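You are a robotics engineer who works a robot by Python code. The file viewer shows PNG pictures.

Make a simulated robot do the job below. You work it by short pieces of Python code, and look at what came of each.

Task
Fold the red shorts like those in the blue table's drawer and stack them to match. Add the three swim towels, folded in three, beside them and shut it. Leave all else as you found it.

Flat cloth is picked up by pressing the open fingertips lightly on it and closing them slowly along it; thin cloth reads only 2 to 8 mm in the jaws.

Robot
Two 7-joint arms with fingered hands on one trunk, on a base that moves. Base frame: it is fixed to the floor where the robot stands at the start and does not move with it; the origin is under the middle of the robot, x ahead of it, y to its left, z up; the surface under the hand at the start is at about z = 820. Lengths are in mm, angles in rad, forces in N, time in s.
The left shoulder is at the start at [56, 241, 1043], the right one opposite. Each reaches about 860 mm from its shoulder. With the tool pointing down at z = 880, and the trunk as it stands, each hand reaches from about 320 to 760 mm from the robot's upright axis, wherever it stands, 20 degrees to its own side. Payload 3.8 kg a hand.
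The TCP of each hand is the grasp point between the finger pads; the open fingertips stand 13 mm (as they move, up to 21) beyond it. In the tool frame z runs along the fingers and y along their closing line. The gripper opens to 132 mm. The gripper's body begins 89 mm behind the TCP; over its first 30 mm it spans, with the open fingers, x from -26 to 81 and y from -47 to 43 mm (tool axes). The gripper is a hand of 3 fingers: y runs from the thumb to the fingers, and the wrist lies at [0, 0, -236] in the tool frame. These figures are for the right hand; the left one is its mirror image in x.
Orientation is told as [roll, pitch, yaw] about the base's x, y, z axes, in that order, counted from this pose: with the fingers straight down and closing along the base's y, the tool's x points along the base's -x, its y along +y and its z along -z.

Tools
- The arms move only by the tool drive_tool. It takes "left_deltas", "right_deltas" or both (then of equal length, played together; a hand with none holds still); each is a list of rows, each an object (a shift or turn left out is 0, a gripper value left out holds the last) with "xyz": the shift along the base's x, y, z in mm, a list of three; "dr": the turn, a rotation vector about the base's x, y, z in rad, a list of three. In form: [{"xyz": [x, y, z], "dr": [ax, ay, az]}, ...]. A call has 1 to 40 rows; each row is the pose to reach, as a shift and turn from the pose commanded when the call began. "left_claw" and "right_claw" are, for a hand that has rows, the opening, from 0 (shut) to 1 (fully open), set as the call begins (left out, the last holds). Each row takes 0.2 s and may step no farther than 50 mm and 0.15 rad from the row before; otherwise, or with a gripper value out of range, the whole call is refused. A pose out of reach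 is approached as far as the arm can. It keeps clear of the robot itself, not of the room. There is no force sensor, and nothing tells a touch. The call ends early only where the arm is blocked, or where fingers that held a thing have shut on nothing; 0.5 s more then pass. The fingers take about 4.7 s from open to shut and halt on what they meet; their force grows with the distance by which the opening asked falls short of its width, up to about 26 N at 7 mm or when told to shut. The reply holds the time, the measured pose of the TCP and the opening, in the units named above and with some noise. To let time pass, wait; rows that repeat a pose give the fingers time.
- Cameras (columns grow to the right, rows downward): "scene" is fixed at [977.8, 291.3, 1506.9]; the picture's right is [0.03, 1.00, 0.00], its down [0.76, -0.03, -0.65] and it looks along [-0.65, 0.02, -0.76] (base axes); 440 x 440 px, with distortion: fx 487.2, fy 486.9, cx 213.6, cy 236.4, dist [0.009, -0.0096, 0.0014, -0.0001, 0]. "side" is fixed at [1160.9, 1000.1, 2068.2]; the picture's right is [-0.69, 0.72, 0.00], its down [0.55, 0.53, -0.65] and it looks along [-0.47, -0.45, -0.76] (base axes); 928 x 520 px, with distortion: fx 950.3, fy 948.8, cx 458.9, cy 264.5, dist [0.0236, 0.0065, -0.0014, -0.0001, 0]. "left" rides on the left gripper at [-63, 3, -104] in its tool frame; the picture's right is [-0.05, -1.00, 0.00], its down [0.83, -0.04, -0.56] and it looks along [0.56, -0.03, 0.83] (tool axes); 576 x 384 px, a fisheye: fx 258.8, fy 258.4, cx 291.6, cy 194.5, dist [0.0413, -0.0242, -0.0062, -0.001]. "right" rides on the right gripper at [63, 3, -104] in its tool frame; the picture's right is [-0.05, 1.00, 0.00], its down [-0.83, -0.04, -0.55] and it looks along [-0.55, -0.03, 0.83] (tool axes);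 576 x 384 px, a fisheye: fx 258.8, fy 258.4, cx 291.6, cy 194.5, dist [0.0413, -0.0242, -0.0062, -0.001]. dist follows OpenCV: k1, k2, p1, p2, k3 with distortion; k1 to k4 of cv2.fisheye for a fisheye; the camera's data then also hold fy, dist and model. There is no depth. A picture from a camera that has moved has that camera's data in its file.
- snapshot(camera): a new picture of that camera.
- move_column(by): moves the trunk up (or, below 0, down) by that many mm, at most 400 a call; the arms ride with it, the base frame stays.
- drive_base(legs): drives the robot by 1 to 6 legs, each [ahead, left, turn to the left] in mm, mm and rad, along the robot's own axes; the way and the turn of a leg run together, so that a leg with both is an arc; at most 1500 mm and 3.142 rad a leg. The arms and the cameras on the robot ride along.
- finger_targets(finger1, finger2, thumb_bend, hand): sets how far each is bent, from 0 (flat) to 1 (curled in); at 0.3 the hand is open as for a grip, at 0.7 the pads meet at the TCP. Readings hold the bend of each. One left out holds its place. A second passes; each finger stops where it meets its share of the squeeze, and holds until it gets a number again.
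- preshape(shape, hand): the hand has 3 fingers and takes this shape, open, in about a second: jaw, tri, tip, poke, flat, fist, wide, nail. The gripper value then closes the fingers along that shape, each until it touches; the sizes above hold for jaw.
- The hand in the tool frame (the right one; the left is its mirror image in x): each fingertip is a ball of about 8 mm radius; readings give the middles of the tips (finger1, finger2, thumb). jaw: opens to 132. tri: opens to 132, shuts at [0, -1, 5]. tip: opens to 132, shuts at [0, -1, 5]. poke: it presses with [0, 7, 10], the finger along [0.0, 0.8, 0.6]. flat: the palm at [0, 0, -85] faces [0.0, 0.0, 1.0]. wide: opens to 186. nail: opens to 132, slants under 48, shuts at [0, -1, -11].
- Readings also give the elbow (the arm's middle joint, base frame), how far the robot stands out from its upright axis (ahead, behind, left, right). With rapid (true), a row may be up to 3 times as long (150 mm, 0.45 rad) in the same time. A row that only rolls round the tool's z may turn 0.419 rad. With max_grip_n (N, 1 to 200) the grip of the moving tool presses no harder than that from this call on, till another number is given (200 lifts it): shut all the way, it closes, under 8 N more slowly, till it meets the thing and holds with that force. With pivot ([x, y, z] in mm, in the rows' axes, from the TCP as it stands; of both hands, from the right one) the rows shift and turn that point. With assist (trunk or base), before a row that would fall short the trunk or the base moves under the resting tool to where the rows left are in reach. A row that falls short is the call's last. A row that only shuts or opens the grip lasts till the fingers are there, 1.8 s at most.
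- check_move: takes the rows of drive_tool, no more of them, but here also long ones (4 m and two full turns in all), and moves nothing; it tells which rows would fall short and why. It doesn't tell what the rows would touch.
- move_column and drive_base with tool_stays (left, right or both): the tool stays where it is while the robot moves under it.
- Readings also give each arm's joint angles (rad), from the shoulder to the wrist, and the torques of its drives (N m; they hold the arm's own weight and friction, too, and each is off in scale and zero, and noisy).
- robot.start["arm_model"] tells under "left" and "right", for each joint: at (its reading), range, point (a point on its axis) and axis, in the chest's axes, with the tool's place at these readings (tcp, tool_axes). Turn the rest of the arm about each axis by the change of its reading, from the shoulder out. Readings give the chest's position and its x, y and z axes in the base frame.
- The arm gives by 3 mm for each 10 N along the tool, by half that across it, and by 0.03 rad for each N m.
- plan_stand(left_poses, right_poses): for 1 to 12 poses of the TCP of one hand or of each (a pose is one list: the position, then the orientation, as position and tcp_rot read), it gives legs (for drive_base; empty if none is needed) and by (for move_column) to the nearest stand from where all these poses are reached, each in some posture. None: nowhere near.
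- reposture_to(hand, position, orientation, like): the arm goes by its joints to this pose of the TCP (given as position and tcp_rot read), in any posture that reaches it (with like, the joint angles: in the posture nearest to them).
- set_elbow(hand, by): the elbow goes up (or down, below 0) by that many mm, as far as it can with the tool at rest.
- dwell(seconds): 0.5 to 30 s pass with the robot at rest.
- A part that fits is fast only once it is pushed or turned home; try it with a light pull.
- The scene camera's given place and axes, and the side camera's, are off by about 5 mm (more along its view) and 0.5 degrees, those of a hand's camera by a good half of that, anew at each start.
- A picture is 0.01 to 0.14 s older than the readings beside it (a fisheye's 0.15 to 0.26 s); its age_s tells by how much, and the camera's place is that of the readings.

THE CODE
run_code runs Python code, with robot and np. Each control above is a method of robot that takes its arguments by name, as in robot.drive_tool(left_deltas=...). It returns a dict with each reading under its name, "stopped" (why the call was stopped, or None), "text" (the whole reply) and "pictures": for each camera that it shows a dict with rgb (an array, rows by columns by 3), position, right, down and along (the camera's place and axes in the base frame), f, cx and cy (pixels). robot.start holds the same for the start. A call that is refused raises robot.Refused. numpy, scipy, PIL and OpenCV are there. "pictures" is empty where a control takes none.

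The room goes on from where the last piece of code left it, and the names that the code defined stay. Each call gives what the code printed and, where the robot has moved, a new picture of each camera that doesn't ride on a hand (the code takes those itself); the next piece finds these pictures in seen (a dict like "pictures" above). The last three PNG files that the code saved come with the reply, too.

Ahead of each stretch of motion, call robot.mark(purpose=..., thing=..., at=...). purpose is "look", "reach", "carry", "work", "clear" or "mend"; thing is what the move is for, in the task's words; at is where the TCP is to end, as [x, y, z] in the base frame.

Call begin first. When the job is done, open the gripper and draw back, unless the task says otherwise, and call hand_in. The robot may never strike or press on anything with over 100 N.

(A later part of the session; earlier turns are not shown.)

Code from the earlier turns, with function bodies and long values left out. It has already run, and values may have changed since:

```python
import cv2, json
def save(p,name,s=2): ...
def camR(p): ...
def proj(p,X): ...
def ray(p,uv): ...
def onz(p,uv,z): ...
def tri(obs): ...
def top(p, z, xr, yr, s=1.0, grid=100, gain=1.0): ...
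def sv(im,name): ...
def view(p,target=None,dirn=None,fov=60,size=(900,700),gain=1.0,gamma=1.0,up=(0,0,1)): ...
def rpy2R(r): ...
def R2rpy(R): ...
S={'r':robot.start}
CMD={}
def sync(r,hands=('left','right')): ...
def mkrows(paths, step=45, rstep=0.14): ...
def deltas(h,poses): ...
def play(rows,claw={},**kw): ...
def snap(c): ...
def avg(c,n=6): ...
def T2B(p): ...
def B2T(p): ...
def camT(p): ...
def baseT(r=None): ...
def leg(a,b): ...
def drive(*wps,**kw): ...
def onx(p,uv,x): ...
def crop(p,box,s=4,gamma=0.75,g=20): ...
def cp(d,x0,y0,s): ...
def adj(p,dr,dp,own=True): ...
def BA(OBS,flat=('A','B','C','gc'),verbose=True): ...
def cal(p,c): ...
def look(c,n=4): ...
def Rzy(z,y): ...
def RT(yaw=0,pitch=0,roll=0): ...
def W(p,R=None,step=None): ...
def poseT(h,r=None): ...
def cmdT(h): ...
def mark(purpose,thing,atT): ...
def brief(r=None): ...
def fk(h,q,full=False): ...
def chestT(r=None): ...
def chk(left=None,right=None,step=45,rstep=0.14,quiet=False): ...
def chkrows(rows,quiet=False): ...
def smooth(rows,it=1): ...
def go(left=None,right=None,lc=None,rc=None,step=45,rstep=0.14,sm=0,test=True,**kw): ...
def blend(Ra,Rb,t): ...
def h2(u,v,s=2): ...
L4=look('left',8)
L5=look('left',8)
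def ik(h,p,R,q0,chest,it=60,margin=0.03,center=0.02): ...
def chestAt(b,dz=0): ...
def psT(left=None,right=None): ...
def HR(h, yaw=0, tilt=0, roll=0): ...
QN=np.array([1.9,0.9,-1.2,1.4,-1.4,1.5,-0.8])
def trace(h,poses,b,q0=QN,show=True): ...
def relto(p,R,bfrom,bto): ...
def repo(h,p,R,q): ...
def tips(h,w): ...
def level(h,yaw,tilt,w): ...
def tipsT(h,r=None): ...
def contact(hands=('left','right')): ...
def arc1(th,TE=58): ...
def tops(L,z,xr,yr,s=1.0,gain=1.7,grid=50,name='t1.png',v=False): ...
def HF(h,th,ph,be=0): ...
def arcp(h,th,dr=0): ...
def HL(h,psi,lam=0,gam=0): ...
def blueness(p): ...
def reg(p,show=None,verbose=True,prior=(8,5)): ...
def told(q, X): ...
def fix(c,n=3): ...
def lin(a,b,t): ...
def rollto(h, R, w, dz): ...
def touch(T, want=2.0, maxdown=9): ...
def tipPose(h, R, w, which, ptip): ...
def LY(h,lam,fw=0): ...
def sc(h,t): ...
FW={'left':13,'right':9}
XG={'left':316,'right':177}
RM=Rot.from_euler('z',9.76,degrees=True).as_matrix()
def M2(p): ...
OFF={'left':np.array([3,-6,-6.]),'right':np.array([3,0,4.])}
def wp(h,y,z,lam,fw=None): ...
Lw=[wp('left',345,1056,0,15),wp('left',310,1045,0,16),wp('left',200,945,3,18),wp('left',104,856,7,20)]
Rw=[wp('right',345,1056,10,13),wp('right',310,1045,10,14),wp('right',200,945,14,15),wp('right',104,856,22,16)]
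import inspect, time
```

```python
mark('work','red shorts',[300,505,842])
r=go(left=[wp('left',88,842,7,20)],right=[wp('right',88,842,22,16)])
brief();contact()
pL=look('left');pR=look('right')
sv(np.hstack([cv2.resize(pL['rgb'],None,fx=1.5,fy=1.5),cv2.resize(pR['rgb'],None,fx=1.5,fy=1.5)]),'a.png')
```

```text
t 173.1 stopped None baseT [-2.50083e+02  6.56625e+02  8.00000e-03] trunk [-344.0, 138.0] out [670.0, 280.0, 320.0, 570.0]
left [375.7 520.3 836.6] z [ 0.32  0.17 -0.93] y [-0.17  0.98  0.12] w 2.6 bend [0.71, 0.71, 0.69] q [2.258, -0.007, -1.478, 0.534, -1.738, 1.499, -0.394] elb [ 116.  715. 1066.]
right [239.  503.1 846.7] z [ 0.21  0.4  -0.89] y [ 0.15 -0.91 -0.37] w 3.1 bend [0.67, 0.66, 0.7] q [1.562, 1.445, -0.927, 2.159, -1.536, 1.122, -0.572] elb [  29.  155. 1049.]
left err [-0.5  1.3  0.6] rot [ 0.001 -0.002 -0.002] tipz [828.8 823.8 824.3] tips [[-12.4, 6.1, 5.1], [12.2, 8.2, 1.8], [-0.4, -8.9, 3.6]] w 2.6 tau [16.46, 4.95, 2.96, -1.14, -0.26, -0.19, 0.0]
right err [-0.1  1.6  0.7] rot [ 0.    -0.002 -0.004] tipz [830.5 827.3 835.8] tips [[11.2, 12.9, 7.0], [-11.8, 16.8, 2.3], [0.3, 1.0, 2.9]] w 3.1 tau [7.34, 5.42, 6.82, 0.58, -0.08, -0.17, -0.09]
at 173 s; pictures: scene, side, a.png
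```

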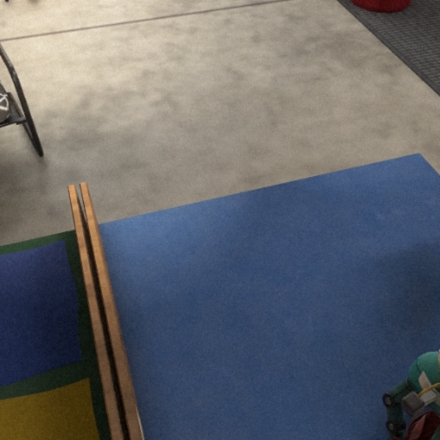

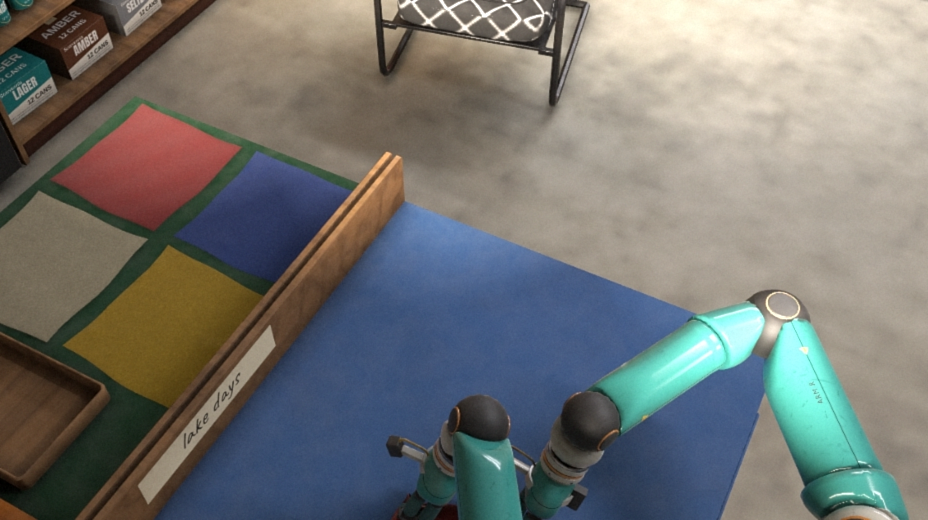

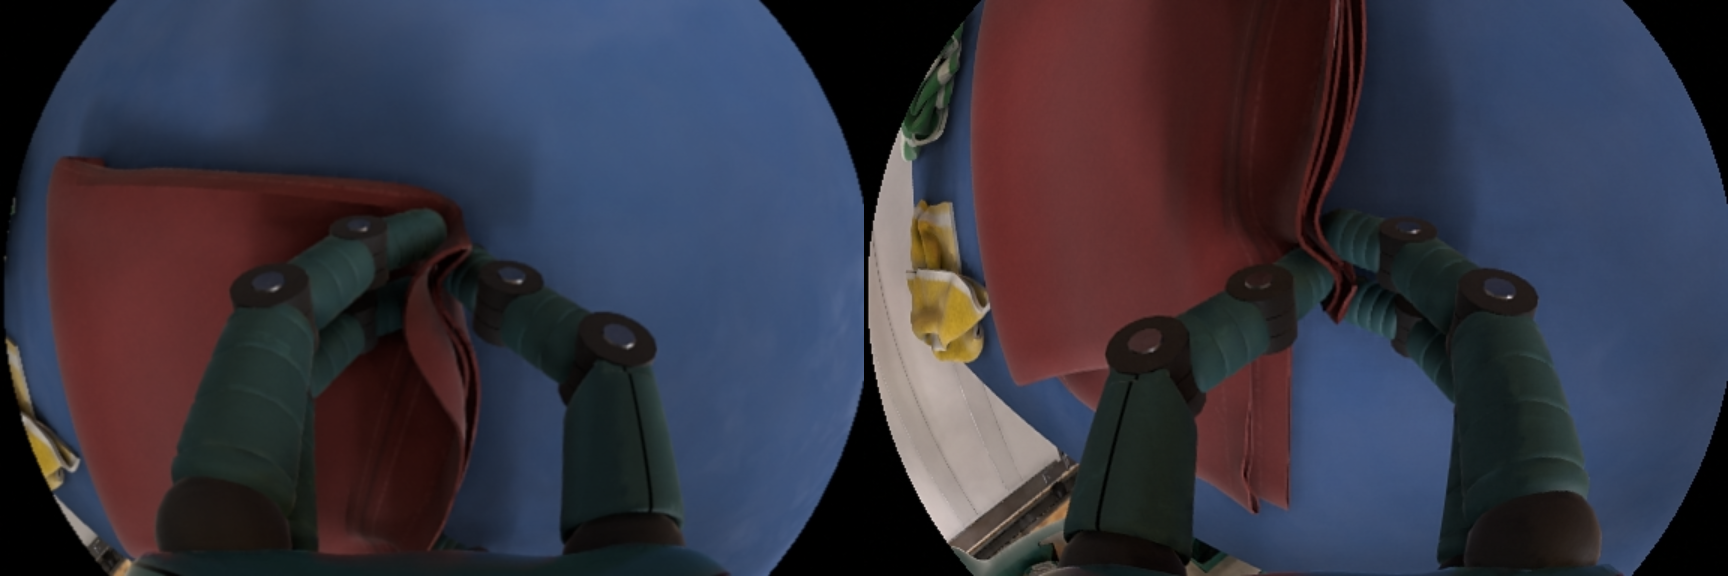

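```python
mark('clear','red shorts',[300,480,960])
rows={h:[CMD[h]]*4 for h in ('left','right')}
play(rows,{'left':0.2,'right':0.2})
r=go(left=[wp('left',60,875,3,22)+(15,),W([330,520,1000],HR('left',0,34),40)],right=[wp('right',60,875,22,18)+(15,),W([200,380,1000],HR('right',15,34),40)],sm=1)
brief()
pL=look('left');pR=look('right')
sv(np.hstack([cv2.resize(pL['rgb'],None,fx=1.5,fy=1.5),cv2.resize(pR['rgb'],None,fx=1.5,fy=1.5)]),'a.png')
qL=reg(pL);qR=reg(pR)
tops([qL,qR],830,(0,500),(380,850),s=1.6)
```

```text
t 176.9 stopped None baseT [-2.50179e+02  6.56652e+02  8.00000e-03] trunk [-344.0, 138.0] out [600.0, 280.0, 300.0, 610.0]
left [ 329.5  521.2 1000.5] z [ 0.56 -0.   -0.83] y [0. 1. 0.] w 27.6 bend [0.62, 0.62, 0.61] q [2.48, 0.387, -1.396, 1.302, -1.777, 1.532, -0.119] elb [ 134.  813. 1174.]
right [ 199.4  380.3 1000.2] z [ 0.54  0.14 -0.83] y [ 0.26 -0.97  0.  ] w 28.1 bend [0.62, 0.62, 0.61] q [1.674, 1.997, -0.668, 2.386, -1.389, 1.215, -0.819] elb [-118.  119. 1153.]
reg n 47 rms 0.19 rot [  0.3 -15.   -4.1] shift [ 0.8  0.4 -1.6]
reg n 99 rms 0.07 rot [ -1.2 -26.8   0.6] shift [-2.2  6.2 -6.2]
at 177 s; pictures: scene, side, a.png, t1.png
```

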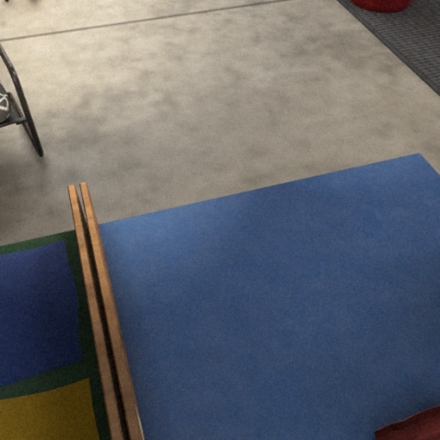

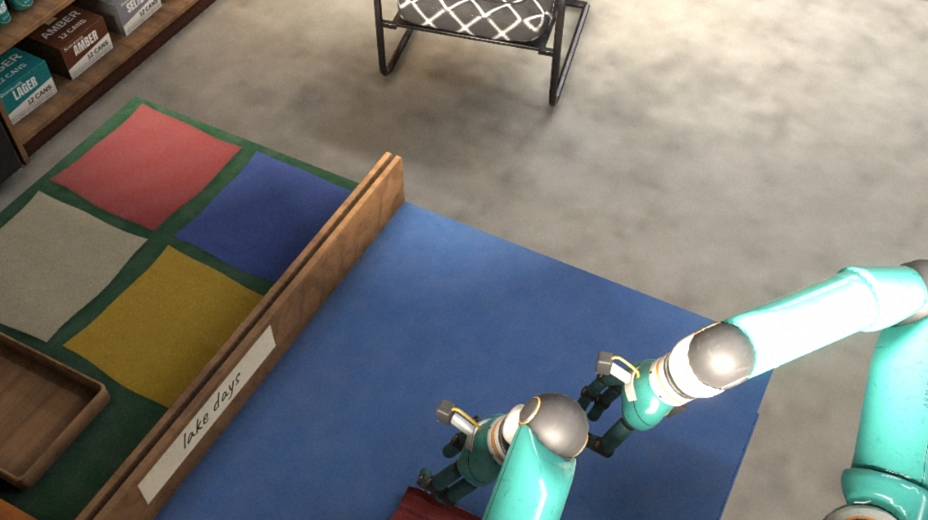

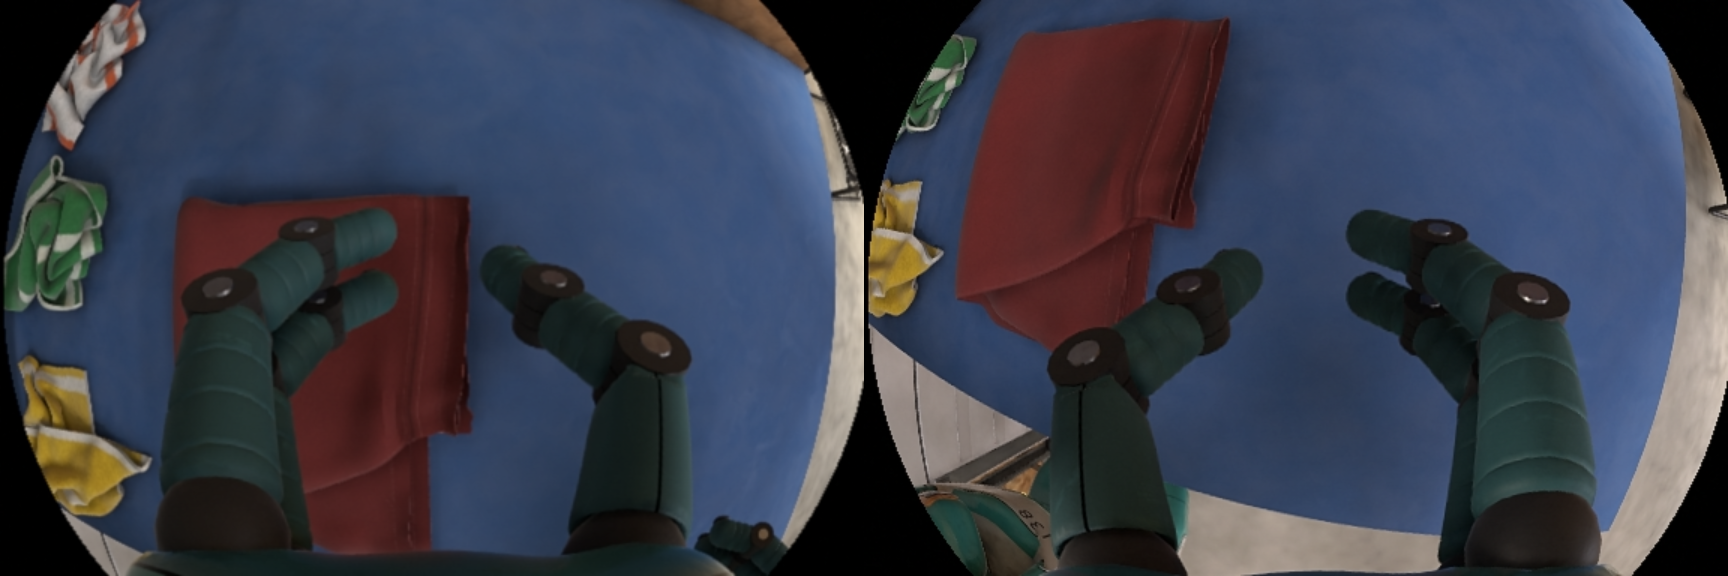

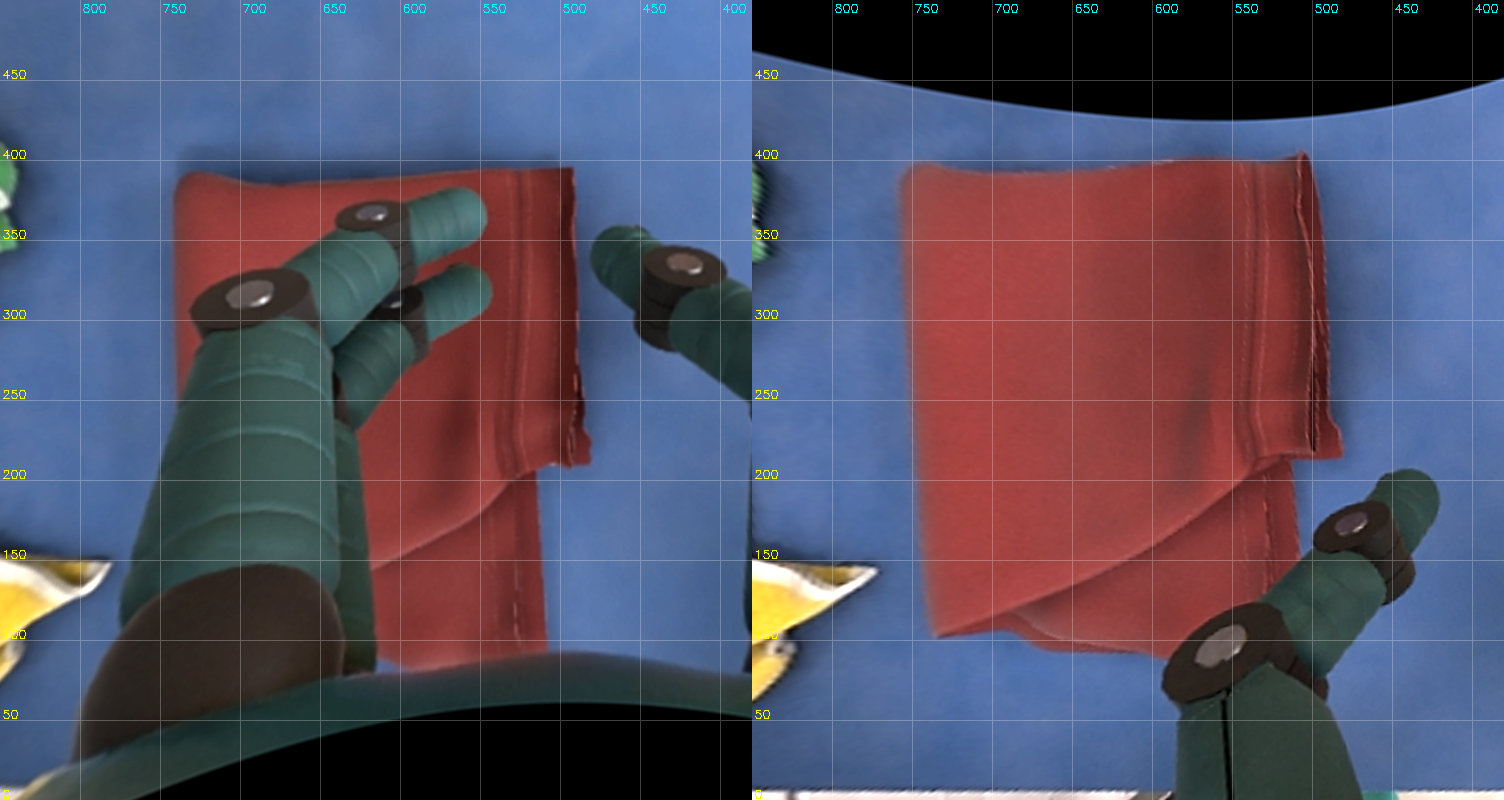

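```python
L=[(k,v) for k,v in list(globals().items()) if isinstance(v,dict) and 'rgb' in v and 'position' in v]
for k,v in L: print(k,v['rgb'].shape,np.round(v['position']),np.round(v['along'],2),'raw' in v)
import os
print(os.getcwd(),sorted(os.listdir('.')))
```

```text
L2 (384, 576, 3) [-275.  936. 1293.] [ 0.59  0.19 -0.79] False
Rr2 (384, 576, 3) [-294.   96. 1210.] [ 0.67  0.39 -0.63] False
vr (700, 900, 3) [-294.   96. 1210.] [ 0.44  0.6  -0.66] False
vl (700, 900, 3) [-275.  936. 1293.] [ 0.39 -0.55 -0.74] False
L3 (384, 576, 3) [-140.  681. 1204.] [ 0.02 -0.03 -1.  ] False
R3 (384, 576, 3) [-172.  536.  767.] [ 0.8  -0.55 -0.24] False
L4 (384, 576, 3) [-138.  682. 1203.] [ 0.02 -0.04 -1.  ] False
R4 (384, 576, 3) [-345.  529.  746.] [ 0.8  -0.55 -0.24] False
L5 (384, 576, 3) [-204.  708.  961.] [ 0.38 -0.16 -0.91] False
q (440, 440, 3) [ 678.  652. 1505.] [-0.2  -0.62 -0.76] True
SD (520, 928, 3) [  43. 1024. 2071.] [ 0.3  -0.57 -0.76] False
SC (440, 440, 3) [ 678.  652. 1505.] [-0.2  -0.62 -0.76] False
L6 (384, 576, 3) [-115.  693. 1174.] [ 0.02 -0.04 -1.  ] False
R6 (384, 576, 3) [-105.  527.  748.] [ 0.79 -0.55 -0.25] False
L7 (384, 576, 3) [ 367.  548. 1144.] [-0.06 -0.03 -1.  ] False
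R7 (384, 576, 3) [ 427.  144. 1138.] [-0.06  0.03 -1.  ] False
L8 (384, 576, 3) [546. 533. 995.] [-0.24  0.04 -0.97] False
R8 (384, 576, 3) [648. 155. 989.] [-0.1  -0.08 -0.99] False
L9 (384, 576, 3) [ 160.  608. 1154.] [-0.01  0.17 -0.99] True
R9 (384, 576, 3) [ 143.  120. 1153.] [ 0.02 -0.26 -0.97] True
R9r (384, 576, 3) [ 120.  156. 1142.] [ 0.04 -0.41 -0.91] True
L9r (384, 576, 3) [ 186.  519. 1139.] [ 0.04  0.42 -0.91] True
SDr (520, 928, 3) [  50. 1022. 2066.] [ 0.3  -0.57 -0.76] True
SCr (440, 440, 3) [ 678.  652. 1505.] [-0.2  -0.62 -0.76] True
p0 (440, 440, 3) [ 978.  291. 1507.] [-0.65  0.02 -0.76] False
L10 (384, 576, 3) [ 234.  449. 1003.] [-0.21  0.66 -0.72] False
R10 (384, 576, 3) [ 105.  237. 1006.] [-0.08 -0.68 -0.73] False
L10r (384, 576, 3) [ 233.  449. 1003.] [-0.21  0.67 -0.71] True
R10r (384, 576, 3) [ 102.  237. 1008.] [-0.09 -0.68 -0.72] True
L11 (384, 576, 3) [ 344.  545. 1115.] [ 0.29  0.17 -0.94] False
R11 (384, 576, 3) [ 338.  141. 1223.] [ 0.4  -0.13 -0.91] False
L12 (384, 576, 3) [383. 578. 992.] [-0.55 -0.06 -0.83] False
R12 (384, 576, 3) [237. 577. 985.] [-0.55 -0.03 -0.83] False
L13 (384, 576, 3) [ 364.  248. 1077.] [-0.4  -0.04 -0.91] True
R13 (384, 576, 3) [ 162.  195. 1082.] [-0.4   0.02 -0.92] True
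L14 (384, 576, 3) [ 349.  280. 1198.] [-0.32 -0.03 -0.95] False
R14 (384, 576, 3) [ 214.  261. 1197.] [-0.35  0.22 -0.91] False
L14r (384, 576, 3) [ 367.  -56. 1026.] [-0.31  0.35 -0.89] True
R14r (384, 576, 3) [ 251.  -53. 1008.] [-0.52  0.35 -0.78] True
L15 (384, 576, 3) [397. 525. 972.] [-0.25  0.05 -0.97] False
R15 (384, 576, 3) [275. 477. 964.] [-0.36  0.33 -0.87] False
pL (384, 576, 3) [ 322.  522. 1125.] [ 0.01 -0.03 -1.  ] False
pR (384, 576, 3) [ 195.  375. 1118.] [ 0.    0.03 -1.  ] False
qL (384, 576, 3) [ 322.  522. 1123.] [-0.01 -0.03 -1.  ] True
qR (384, 576, 3) [ 192.  382. 1112.] [-0.02  0.03 -1.  ] True
/workdir/runs/start0 ['.link', '.mark', '.new', '.shown', 'a.png', 'l.png', 'now.json', 'pics', 'printed.txt', 'r.png', 's.png', 't1.png', 't2.png', 't3.png', 'v1.png', 'v2.png', 'v3.png']
at 177 s; pictures: none, as the robot has not moved
```

```python
pS_L,pS_R=pL,pR;qS_L,qS_R=qL,qR
tops([L4,L5],700,(-220,30),(110,830),s=1.6,gain=2.2,v=True)
sv(np.hstack([crop(L4,(120,60,456,324),3,0.6,0),crop(L5,(0,0,576,384),2,0.6,0)[:792] if False else cv2.resize(crop(L5,(0,0,576,384),2,0.6,0),(1188,792))]),'a.png')
```

```text
at 177 s; pictures: t1.png
```

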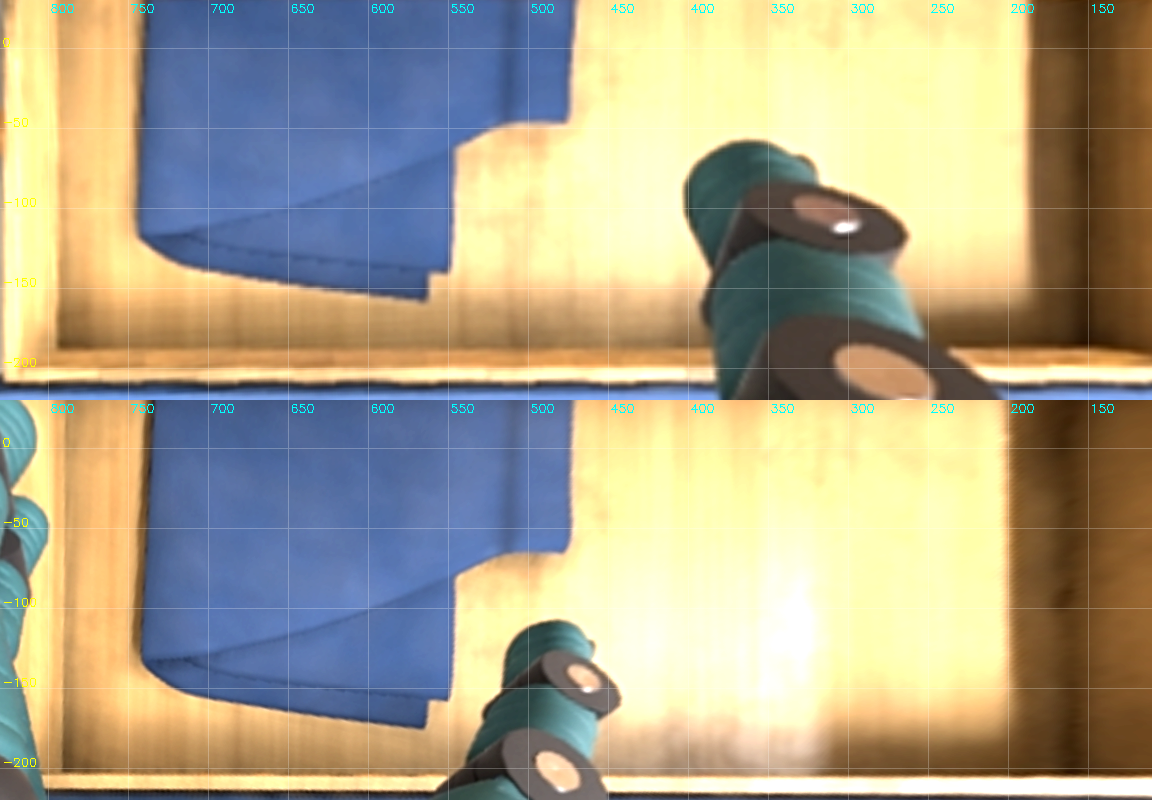

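```python
b=(-225,590,0)
ok,qs=trace('left',[(np.array([330,520,1000.])+[25,-66,0],HR('left',0,34)),(np.array([400,700,1010.]),HR('left',5,34)),(np.array([420,880,1020.]),HR('left',10,34)),(np.array([480,930,850.]),HR('left',10,25))],b,q0=S['r']['left_joint angles'] if 'left_joint angles' in S['r'] else QN)
ok,qs=trace('right',[(np.array([225,314,1000.]),HR('right',15,34)),(np.array([170,550,1010.]),HR('right',30,34)),(np.array([140,760,1010.]),HR('right',50,30)),(np.array([150,785,840.]),HR('right',50,20))],b)
print([k for k in S['r'] if k not in('text',)])
```

```text
   left [ 355.  454. 1000.] [ 2.5   0.39 -1.4   1.3  -1.76  1.54 -0.11] 0.0 0.0
   left [ 400.  700. 1010.] [ 2.38  1.05 -1.4   1.74 -1.75  1.49 -0.26] 0.0 0.0
   left [ 420.  880. 1020.] [ 2.3   1.42 -1.39  1.72 -1.72  1.42 -0.56] 0.0 0.0
   left [480. 930. 850.] [ 2.02  1.28 -1.49  1.38 -1.69  1.14 -0.77] 0.0 0.0
   right [ 225.  314. 1000.] [ 0.89  1.74  0.27  2.33 -1.46  1.48 -0.79] 0.1 0.0
   right [ 170.  550. 1010.] [-0.33  2.54  1.55  2.3  -1.41  1.16 -0.35] 0.2 0.0
   right [ 140.  760. 1010.] [-0.33  2.54  1.57  2.17 -1.36  0.87 -0.55] 160.6 0.342
   right [150. 785. 840.] [-0.77  2.54  1.57  2.26 -1.76  0.9  -0.42] 239.8 0.419
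['stopped', 'time_s', 'left_position', 'left_tcp_rot', 'left_width', 'left_shape', 'left_bend', 'left_fingertips', 'left_joint angles', 'left_joint torques', 'left_elbow', 'right_position', 'right_tcp_rot', 'right_width', 'right_shape', 'right_bend', 'right_fingertips', 'right_joint angles', 'right_joint torques', 'right_elbow', "left joints allow a turn about the tool's z of", "right joints allow a turn about the tool's z of", 'trunk travel left (down, up)', 'robot x, y, heading', 'stands out', 'chest position', 'chest axes', 'pictures']
at 177 s; pictures: none, as the robot has not moved
```

```python
mark('reach','swim towels',[420,880,1020])
drive((-225,590,0))
r=go(left=[W([400,700,1020],HR('left',5,34)),W([400,860,1020],HR('left',10,34))],lc=0.45,sm=1)
brief()
pL=look('left');qL=reg(pL);T1=qL
sv(crop(pL,(0,0,576,384),2,0.7,40),'a.png')
tops([qL],830,(0,700),(720,1110),s=1.8)
```

```text
legs [[24.9, -66.8, -0.0078]]
stopped None baseT [-2.22729e+02  5.91702e+02 -4.00000e-03]
t 181.0 stopped None baseT [-2.22687e+02  5.91482e+02 -4.00000e-03] trunk [-343.0, 139.0] out [650.0, 280.0, 540.0, 610.0]
left [ 400.1  860.  1020.4] z [ 0.55  0.09 -0.83] y [-0.17  0.99 -0.  ] w 59.0 bend [0.52, 0.52, 0.52] q [2.297, 1.424, -1.379, 1.806, -1.73, 1.443, -0.482] elb [  71. 1054. 1160.]
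right [ 221.9  310.3 1000.1] z [ 0.54  0.14 -0.83] y [ 0.25 -0.97  0.  ] w 28.1 bend [0.62, 0.62, 0.61] q [1.674, 1.993, -0.668, 2.386, -1.391, 1.216, -0.817] elb [ -97.   52. 1153.]
reg n 75 rms 0.07 rot [ -4.1   4.4 -14.7] shift [-1.6  2.5  0.2]
at 181 s; pictures: scene, side, a.png, t1.png
```

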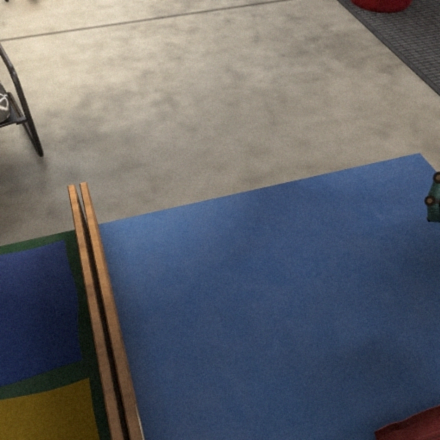

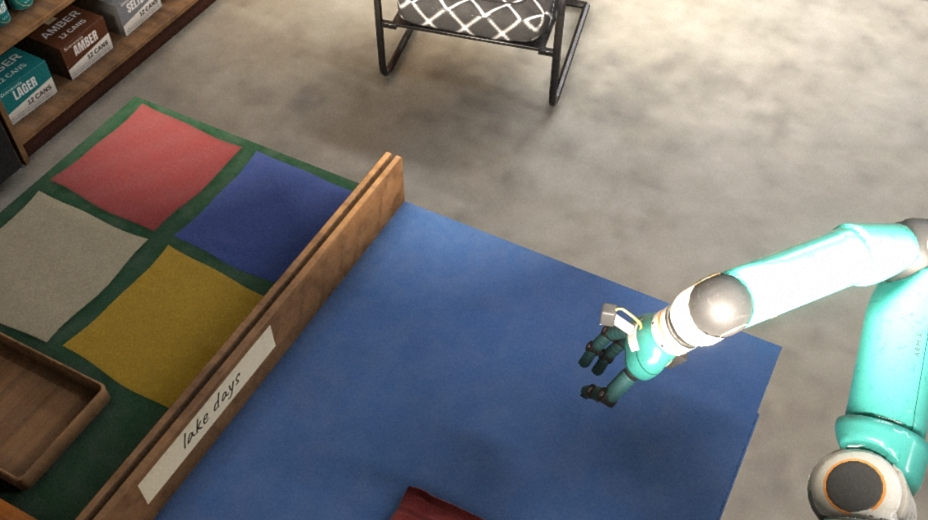

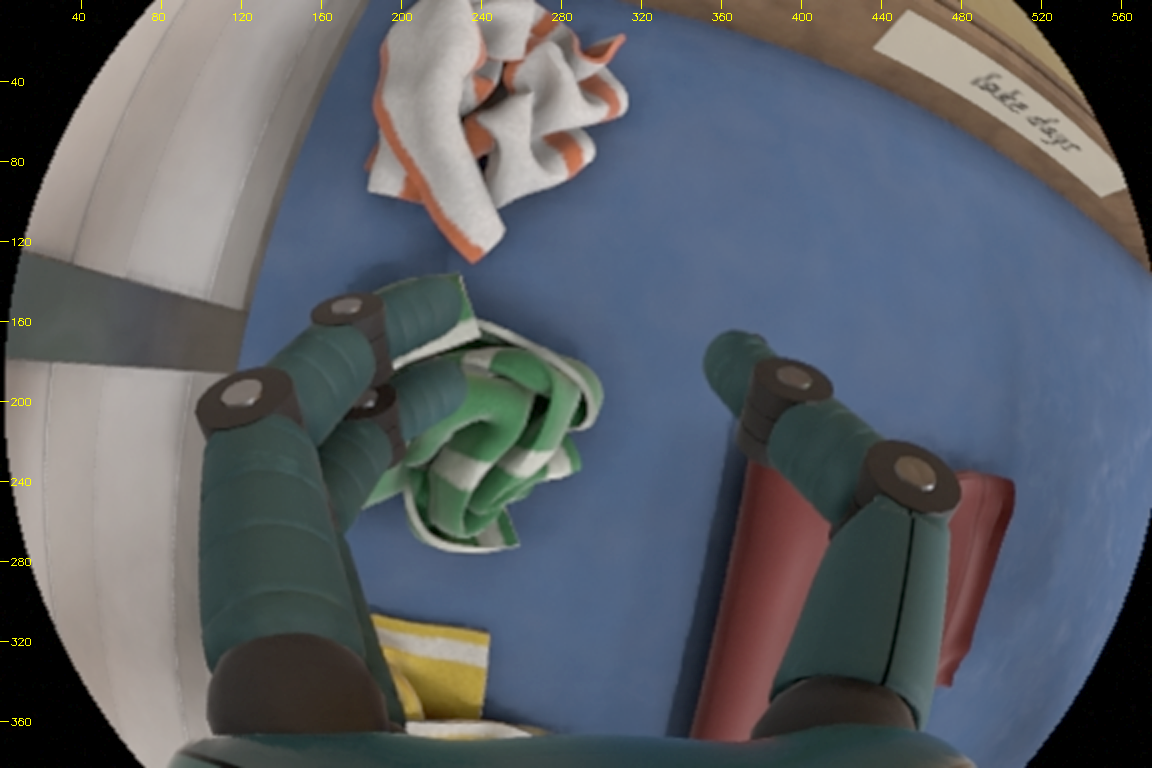

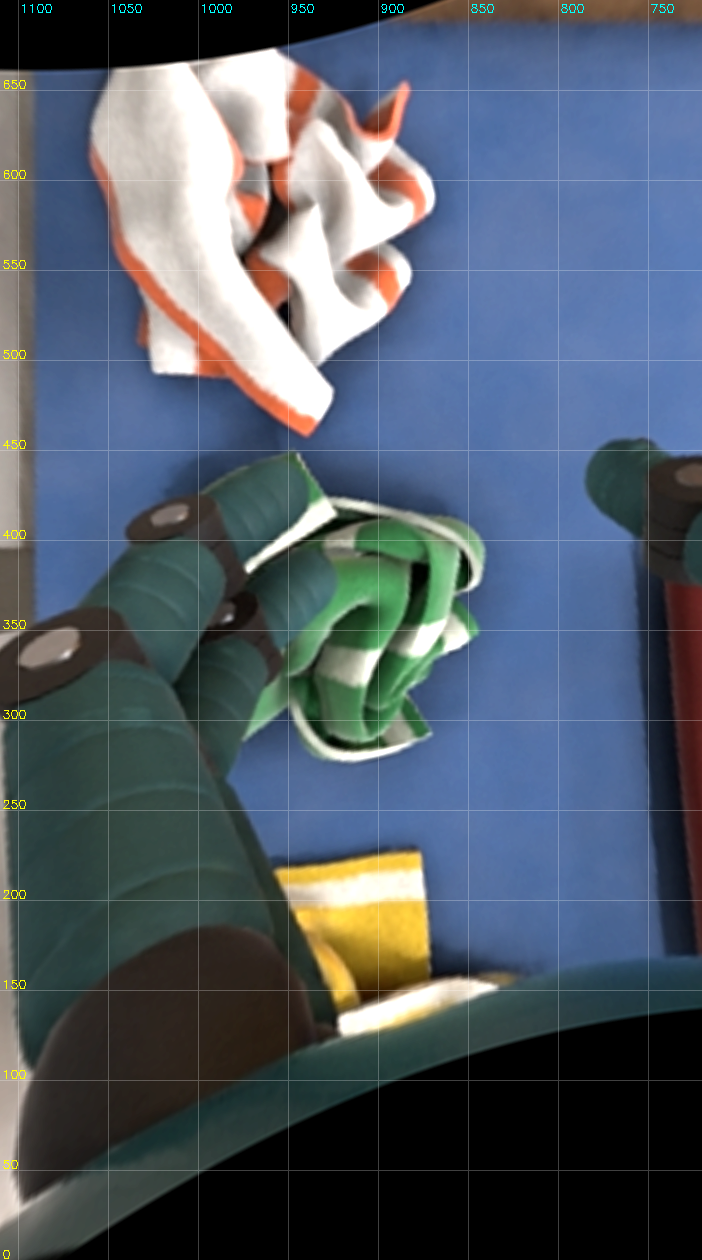

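```python
v1=view(T1,(560,970,835),fov=50,size=(750,750),gamma=0.8,up=(1,0,0));v2=view(qS_L,(560,970,835),fov=30,size=(750,750),gamma=0.6,up=(1,0,0.))
sv(np.hstack([v1['rgb'],v2['rgb']]),'v1.png')
v3=view(T1,(360,950,835),fov=50,size=(750,750),gamma=0.8,up=(1,0,0));v4=view(qS_L,(360,950,835),fov=30,size=(750,750),gamma=0.6,up=(1,0,0.))
sv(np.hstack([v3['rgb'],v4['rgb']]),'v2.png')
v5=view(qS_R,(130,900,835),fov=25,size=(750,750),gamma=0.6,up=(1,0,0));v6=view(qS_L,(130,900,835),fov=30,size=(750,750),gamma=0.6,up=(1,0,0.))
sv(np.hstack([v5['rgb'],v6['rgb']]),'v3.png')
```

```text
at 181 s; pictures: v1.png, v2.png, v3.png
```

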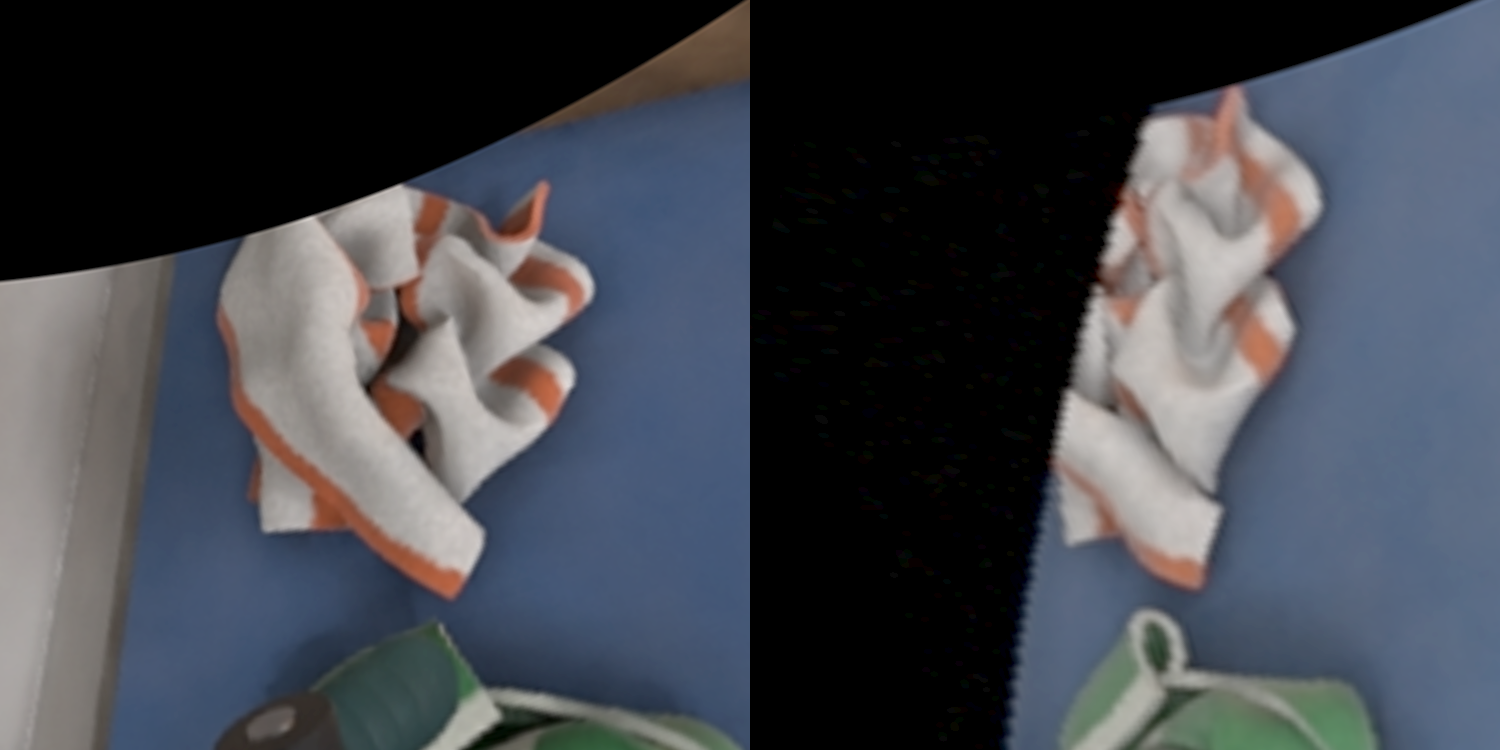

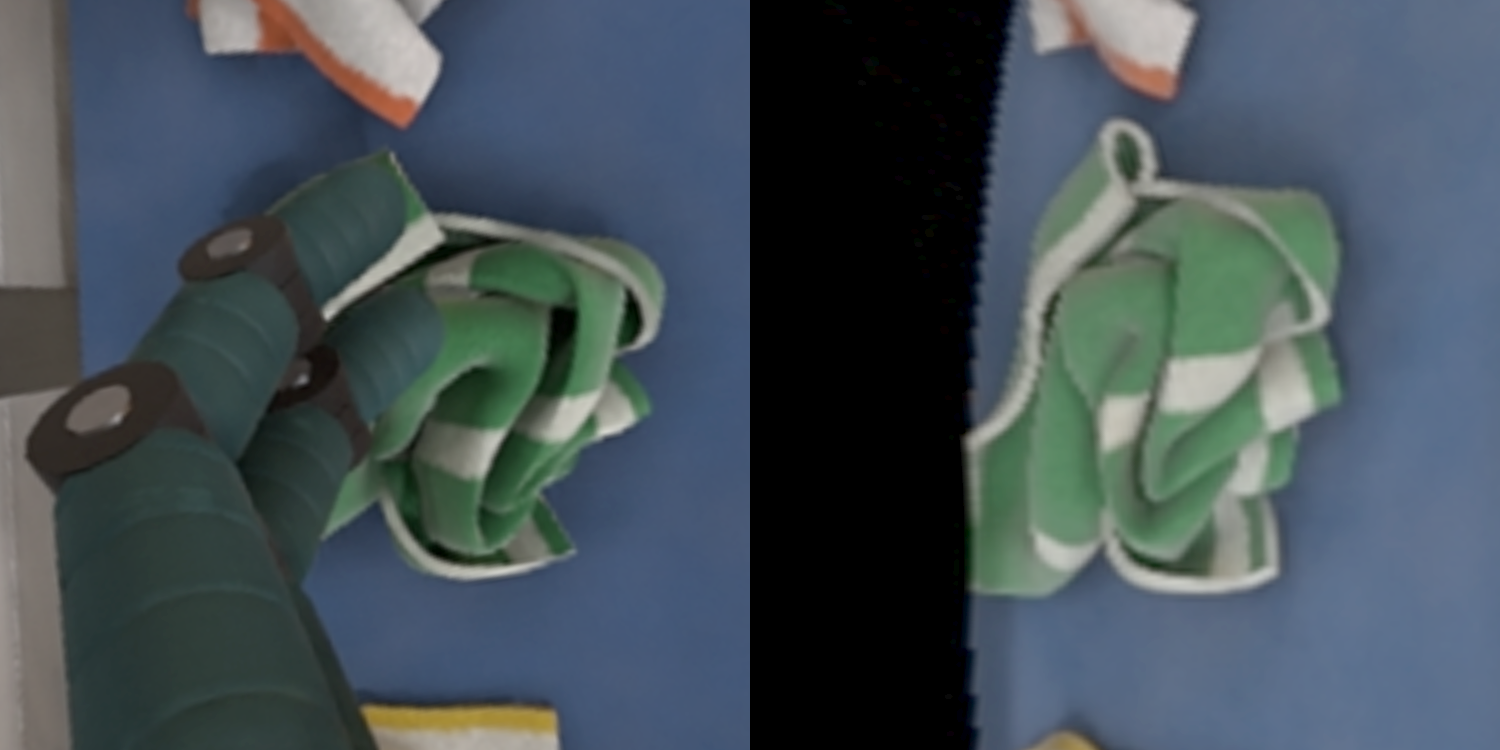

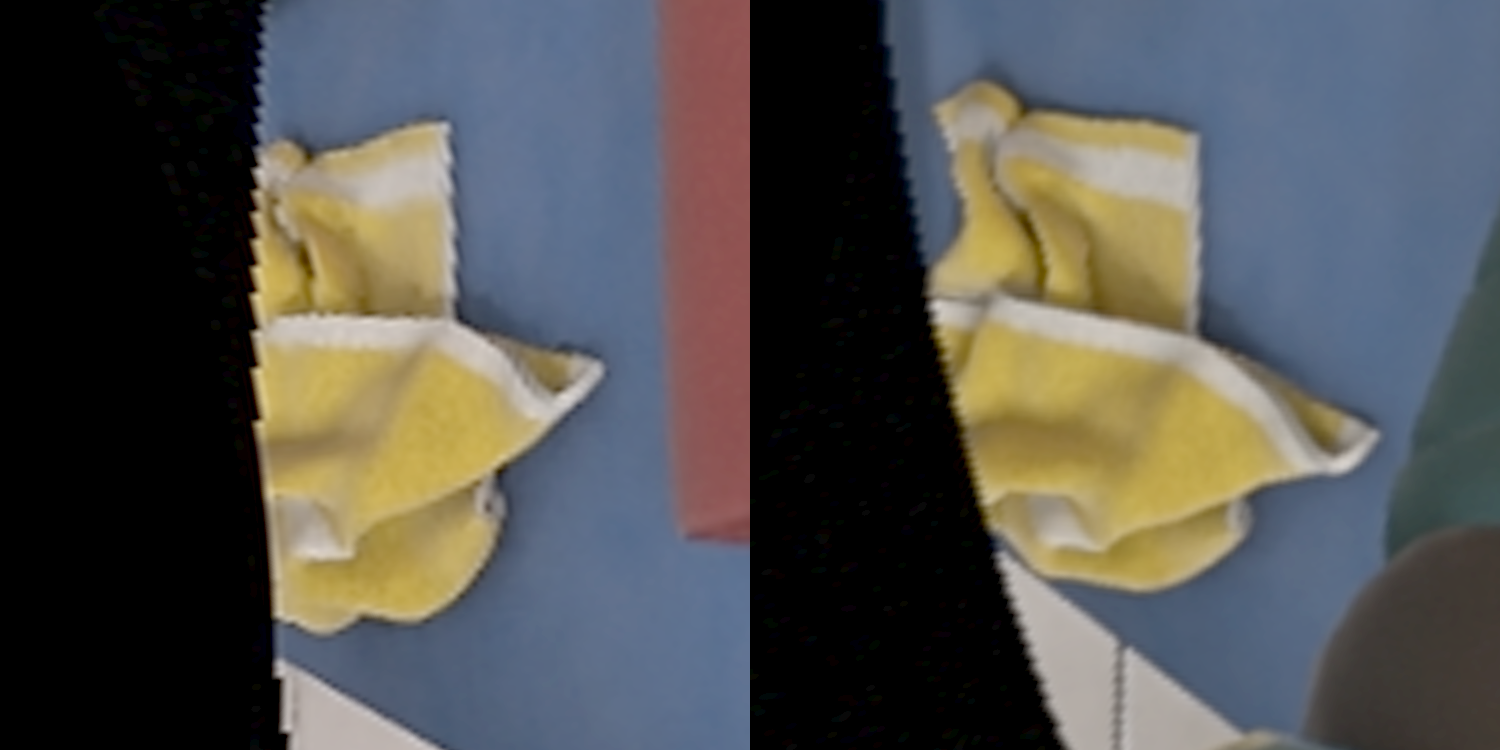

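```python
print('white flap orange tip',tri([(v1,(453,598)),(v2,(450,588))]))
print('white flap white tip',tri([(v1,(485,535)),(v2,(472,508))]))
print('white short-edge corner',tri([(v1,(262,530)),(v2,(318,544))]))
print('white raised corner',tri([(v1,(545,183)),(v2,(485,88))]))
print('white flap edge',tri([(v1,(350,520)),(v2,(365,520))]))
print('green corner',tri([(v3,(575,552)),(v4,(526,574))]))
print('green fold tip',tri([(v3,(650,408)),(v4,(588,400))]))
print('green loop',tri([(v3,(390,152)),(v4,(370,120))]))
print('yellow corner',tri([(v3,(556,710)),(v6,(446,133)),(v5,(447,123))]))
print('yellow tip',tri([(v6,(630,435)),(v5,(604,367))]))
for nm,v,uv in (('g',v3,(575,552)),('g',v4,(526,574)),('y',v3,(556,710)),('y',v6,(446,133)),('w',v1,(453,598)),('w',v2,(450,588))): print(nm,onz(v,uv,824).round(0))
```

```text
white flap orange tip (array([462.30380903, 941.18659254, 819.78200411]), [2.176381037702235, 2.1763810377020634])
white flap white tip (array([488.59930863, 926.19434781, 819.3214476 ]), [3.4381881861741914, 3.438188186174226])
white short-edge corner (array([ 498.32053082, 1025.66439692,  828.26991112]), [3.880246772654831, 3.8802467726547136])
white raised corner (array([648.41819333, 883.222848  , 838.4504972 ]), [1.902172520341074, 1.9021725203412343])
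white flap edge (array([497.03599434, 982.00883053, 831.82849596]), [3.4030180845004594, 3.403018084500326])
green corner (array([291.76783788, 870.46853449, 829.91042486]), [0.4851822429589163, 0.48518224295868806])
green fold tip (array([347.76959551, 844.47847221, 826.02043675]), [1.5927112317438548, 1.5927112317437875])
green loop (array([449.33162331, 941.10462561, 843.2909948 ]), [3.2616876665588537, 3.261687666558891])
yellow corner (array([219.60766613, 878.12678094, 819.44484256]), [2.199294529074137, 2.265915771221253, 2.9737475428877347])
yellow tip (array([141.31234171, 790.17616269, 817.54673609]), [0.8970089391130138, 0.8970089391130498])
g [[290. 871. 824.]]
g [[291. 878. 824.]]
y [[224. 877. 824.]]
y [[222. 875. 824.]]
w [[459. 941. 824.]]
w [[463. 935. 824.]]
at 181 s; pictures: none, as the robot has not moved
```

```python
RL,zl=rollto('left',HR('left',42,28),55,0);RR,zr=rollto('right',HR('right',45,20),36,0)
print(zl,zr)
gl=np.array([492,955,821-zl.min()]);gr=np.array([211,887,821-zr.min()])
mark('reach','swim towels',gl)
Lw=[W([420,890,990],HR('left',20,32)),W(gl-RL[:,2]*70,RL)]
Rw=[W([190,640,1000],HR('right',30,28)),W(gr-RR[:,2]*75,RR)]
chk(left=Lw+[W(gl,RL)],right=Rw+[W(gr,RR)])
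r=go(left=Lw,right=Rw,lc=55/132,rc=36/132,sm=2)
brief()
pL=look('left');pR=look('right');qL=reg(pL);qR=reg(pR)
sv(np.hstack([crop(pL,(60,0,516,384),2,0.7,40),crop(pR,(60,0,516,384),2,0.7,40)]),'a.png')
sv(np.hstack([top(pL,822,(400,600),(860,1060),3.5,grid=50,gain=1.5),top(pR,824,(130,330),(790,990),3.5,grid=50,gain=1.5)]),'t1.png')
```

```text
[ -3.59299815 -14.86031566 -14.86031566] [ -6.14661292 -14.35509636 -14.35509636]
16 rows: every row is in reach
t 184.2 stopped None baseT [-2.22687e+02  5.91482e+02 -4.00000e-03] trunk [-343.0, 139.0] out [740.0, 280.0, 470.0, 320.0]
left [471.8 928.2 897.8] z [ 0.28  0.39 -0.88] y [-0.7   0.71  0.09] w 55.6 bend [0.53, 0.53, 0.53] q [2.129, 1.101, -1.506, 1.255, -1.85, 1.534, -0.178] elb [ 146.  985. 1109.]
right [186.5 874.8 905. ] z [ 0.31  0.16 -0.94] y [ 0.68 -0.73  0.1 ] w 37.6 bend [0.59, 0.59, 0.58] q [2.339, -0.012, -1.204, 1.22, -1.806, 1.546, -0.611] elb [ 133.  539. 1096.]
reg n 76 rms 0.2 rot [  1.6  -0.3 -13.7] shift [-2.9  8.2  4.7]
reg n 38 rms 0.05 rot [12.5 -0.5  5.4] shift [-3.7 -2.8  0.9]
at 184 s; pictures: scene, side, a.png, t1.png
```

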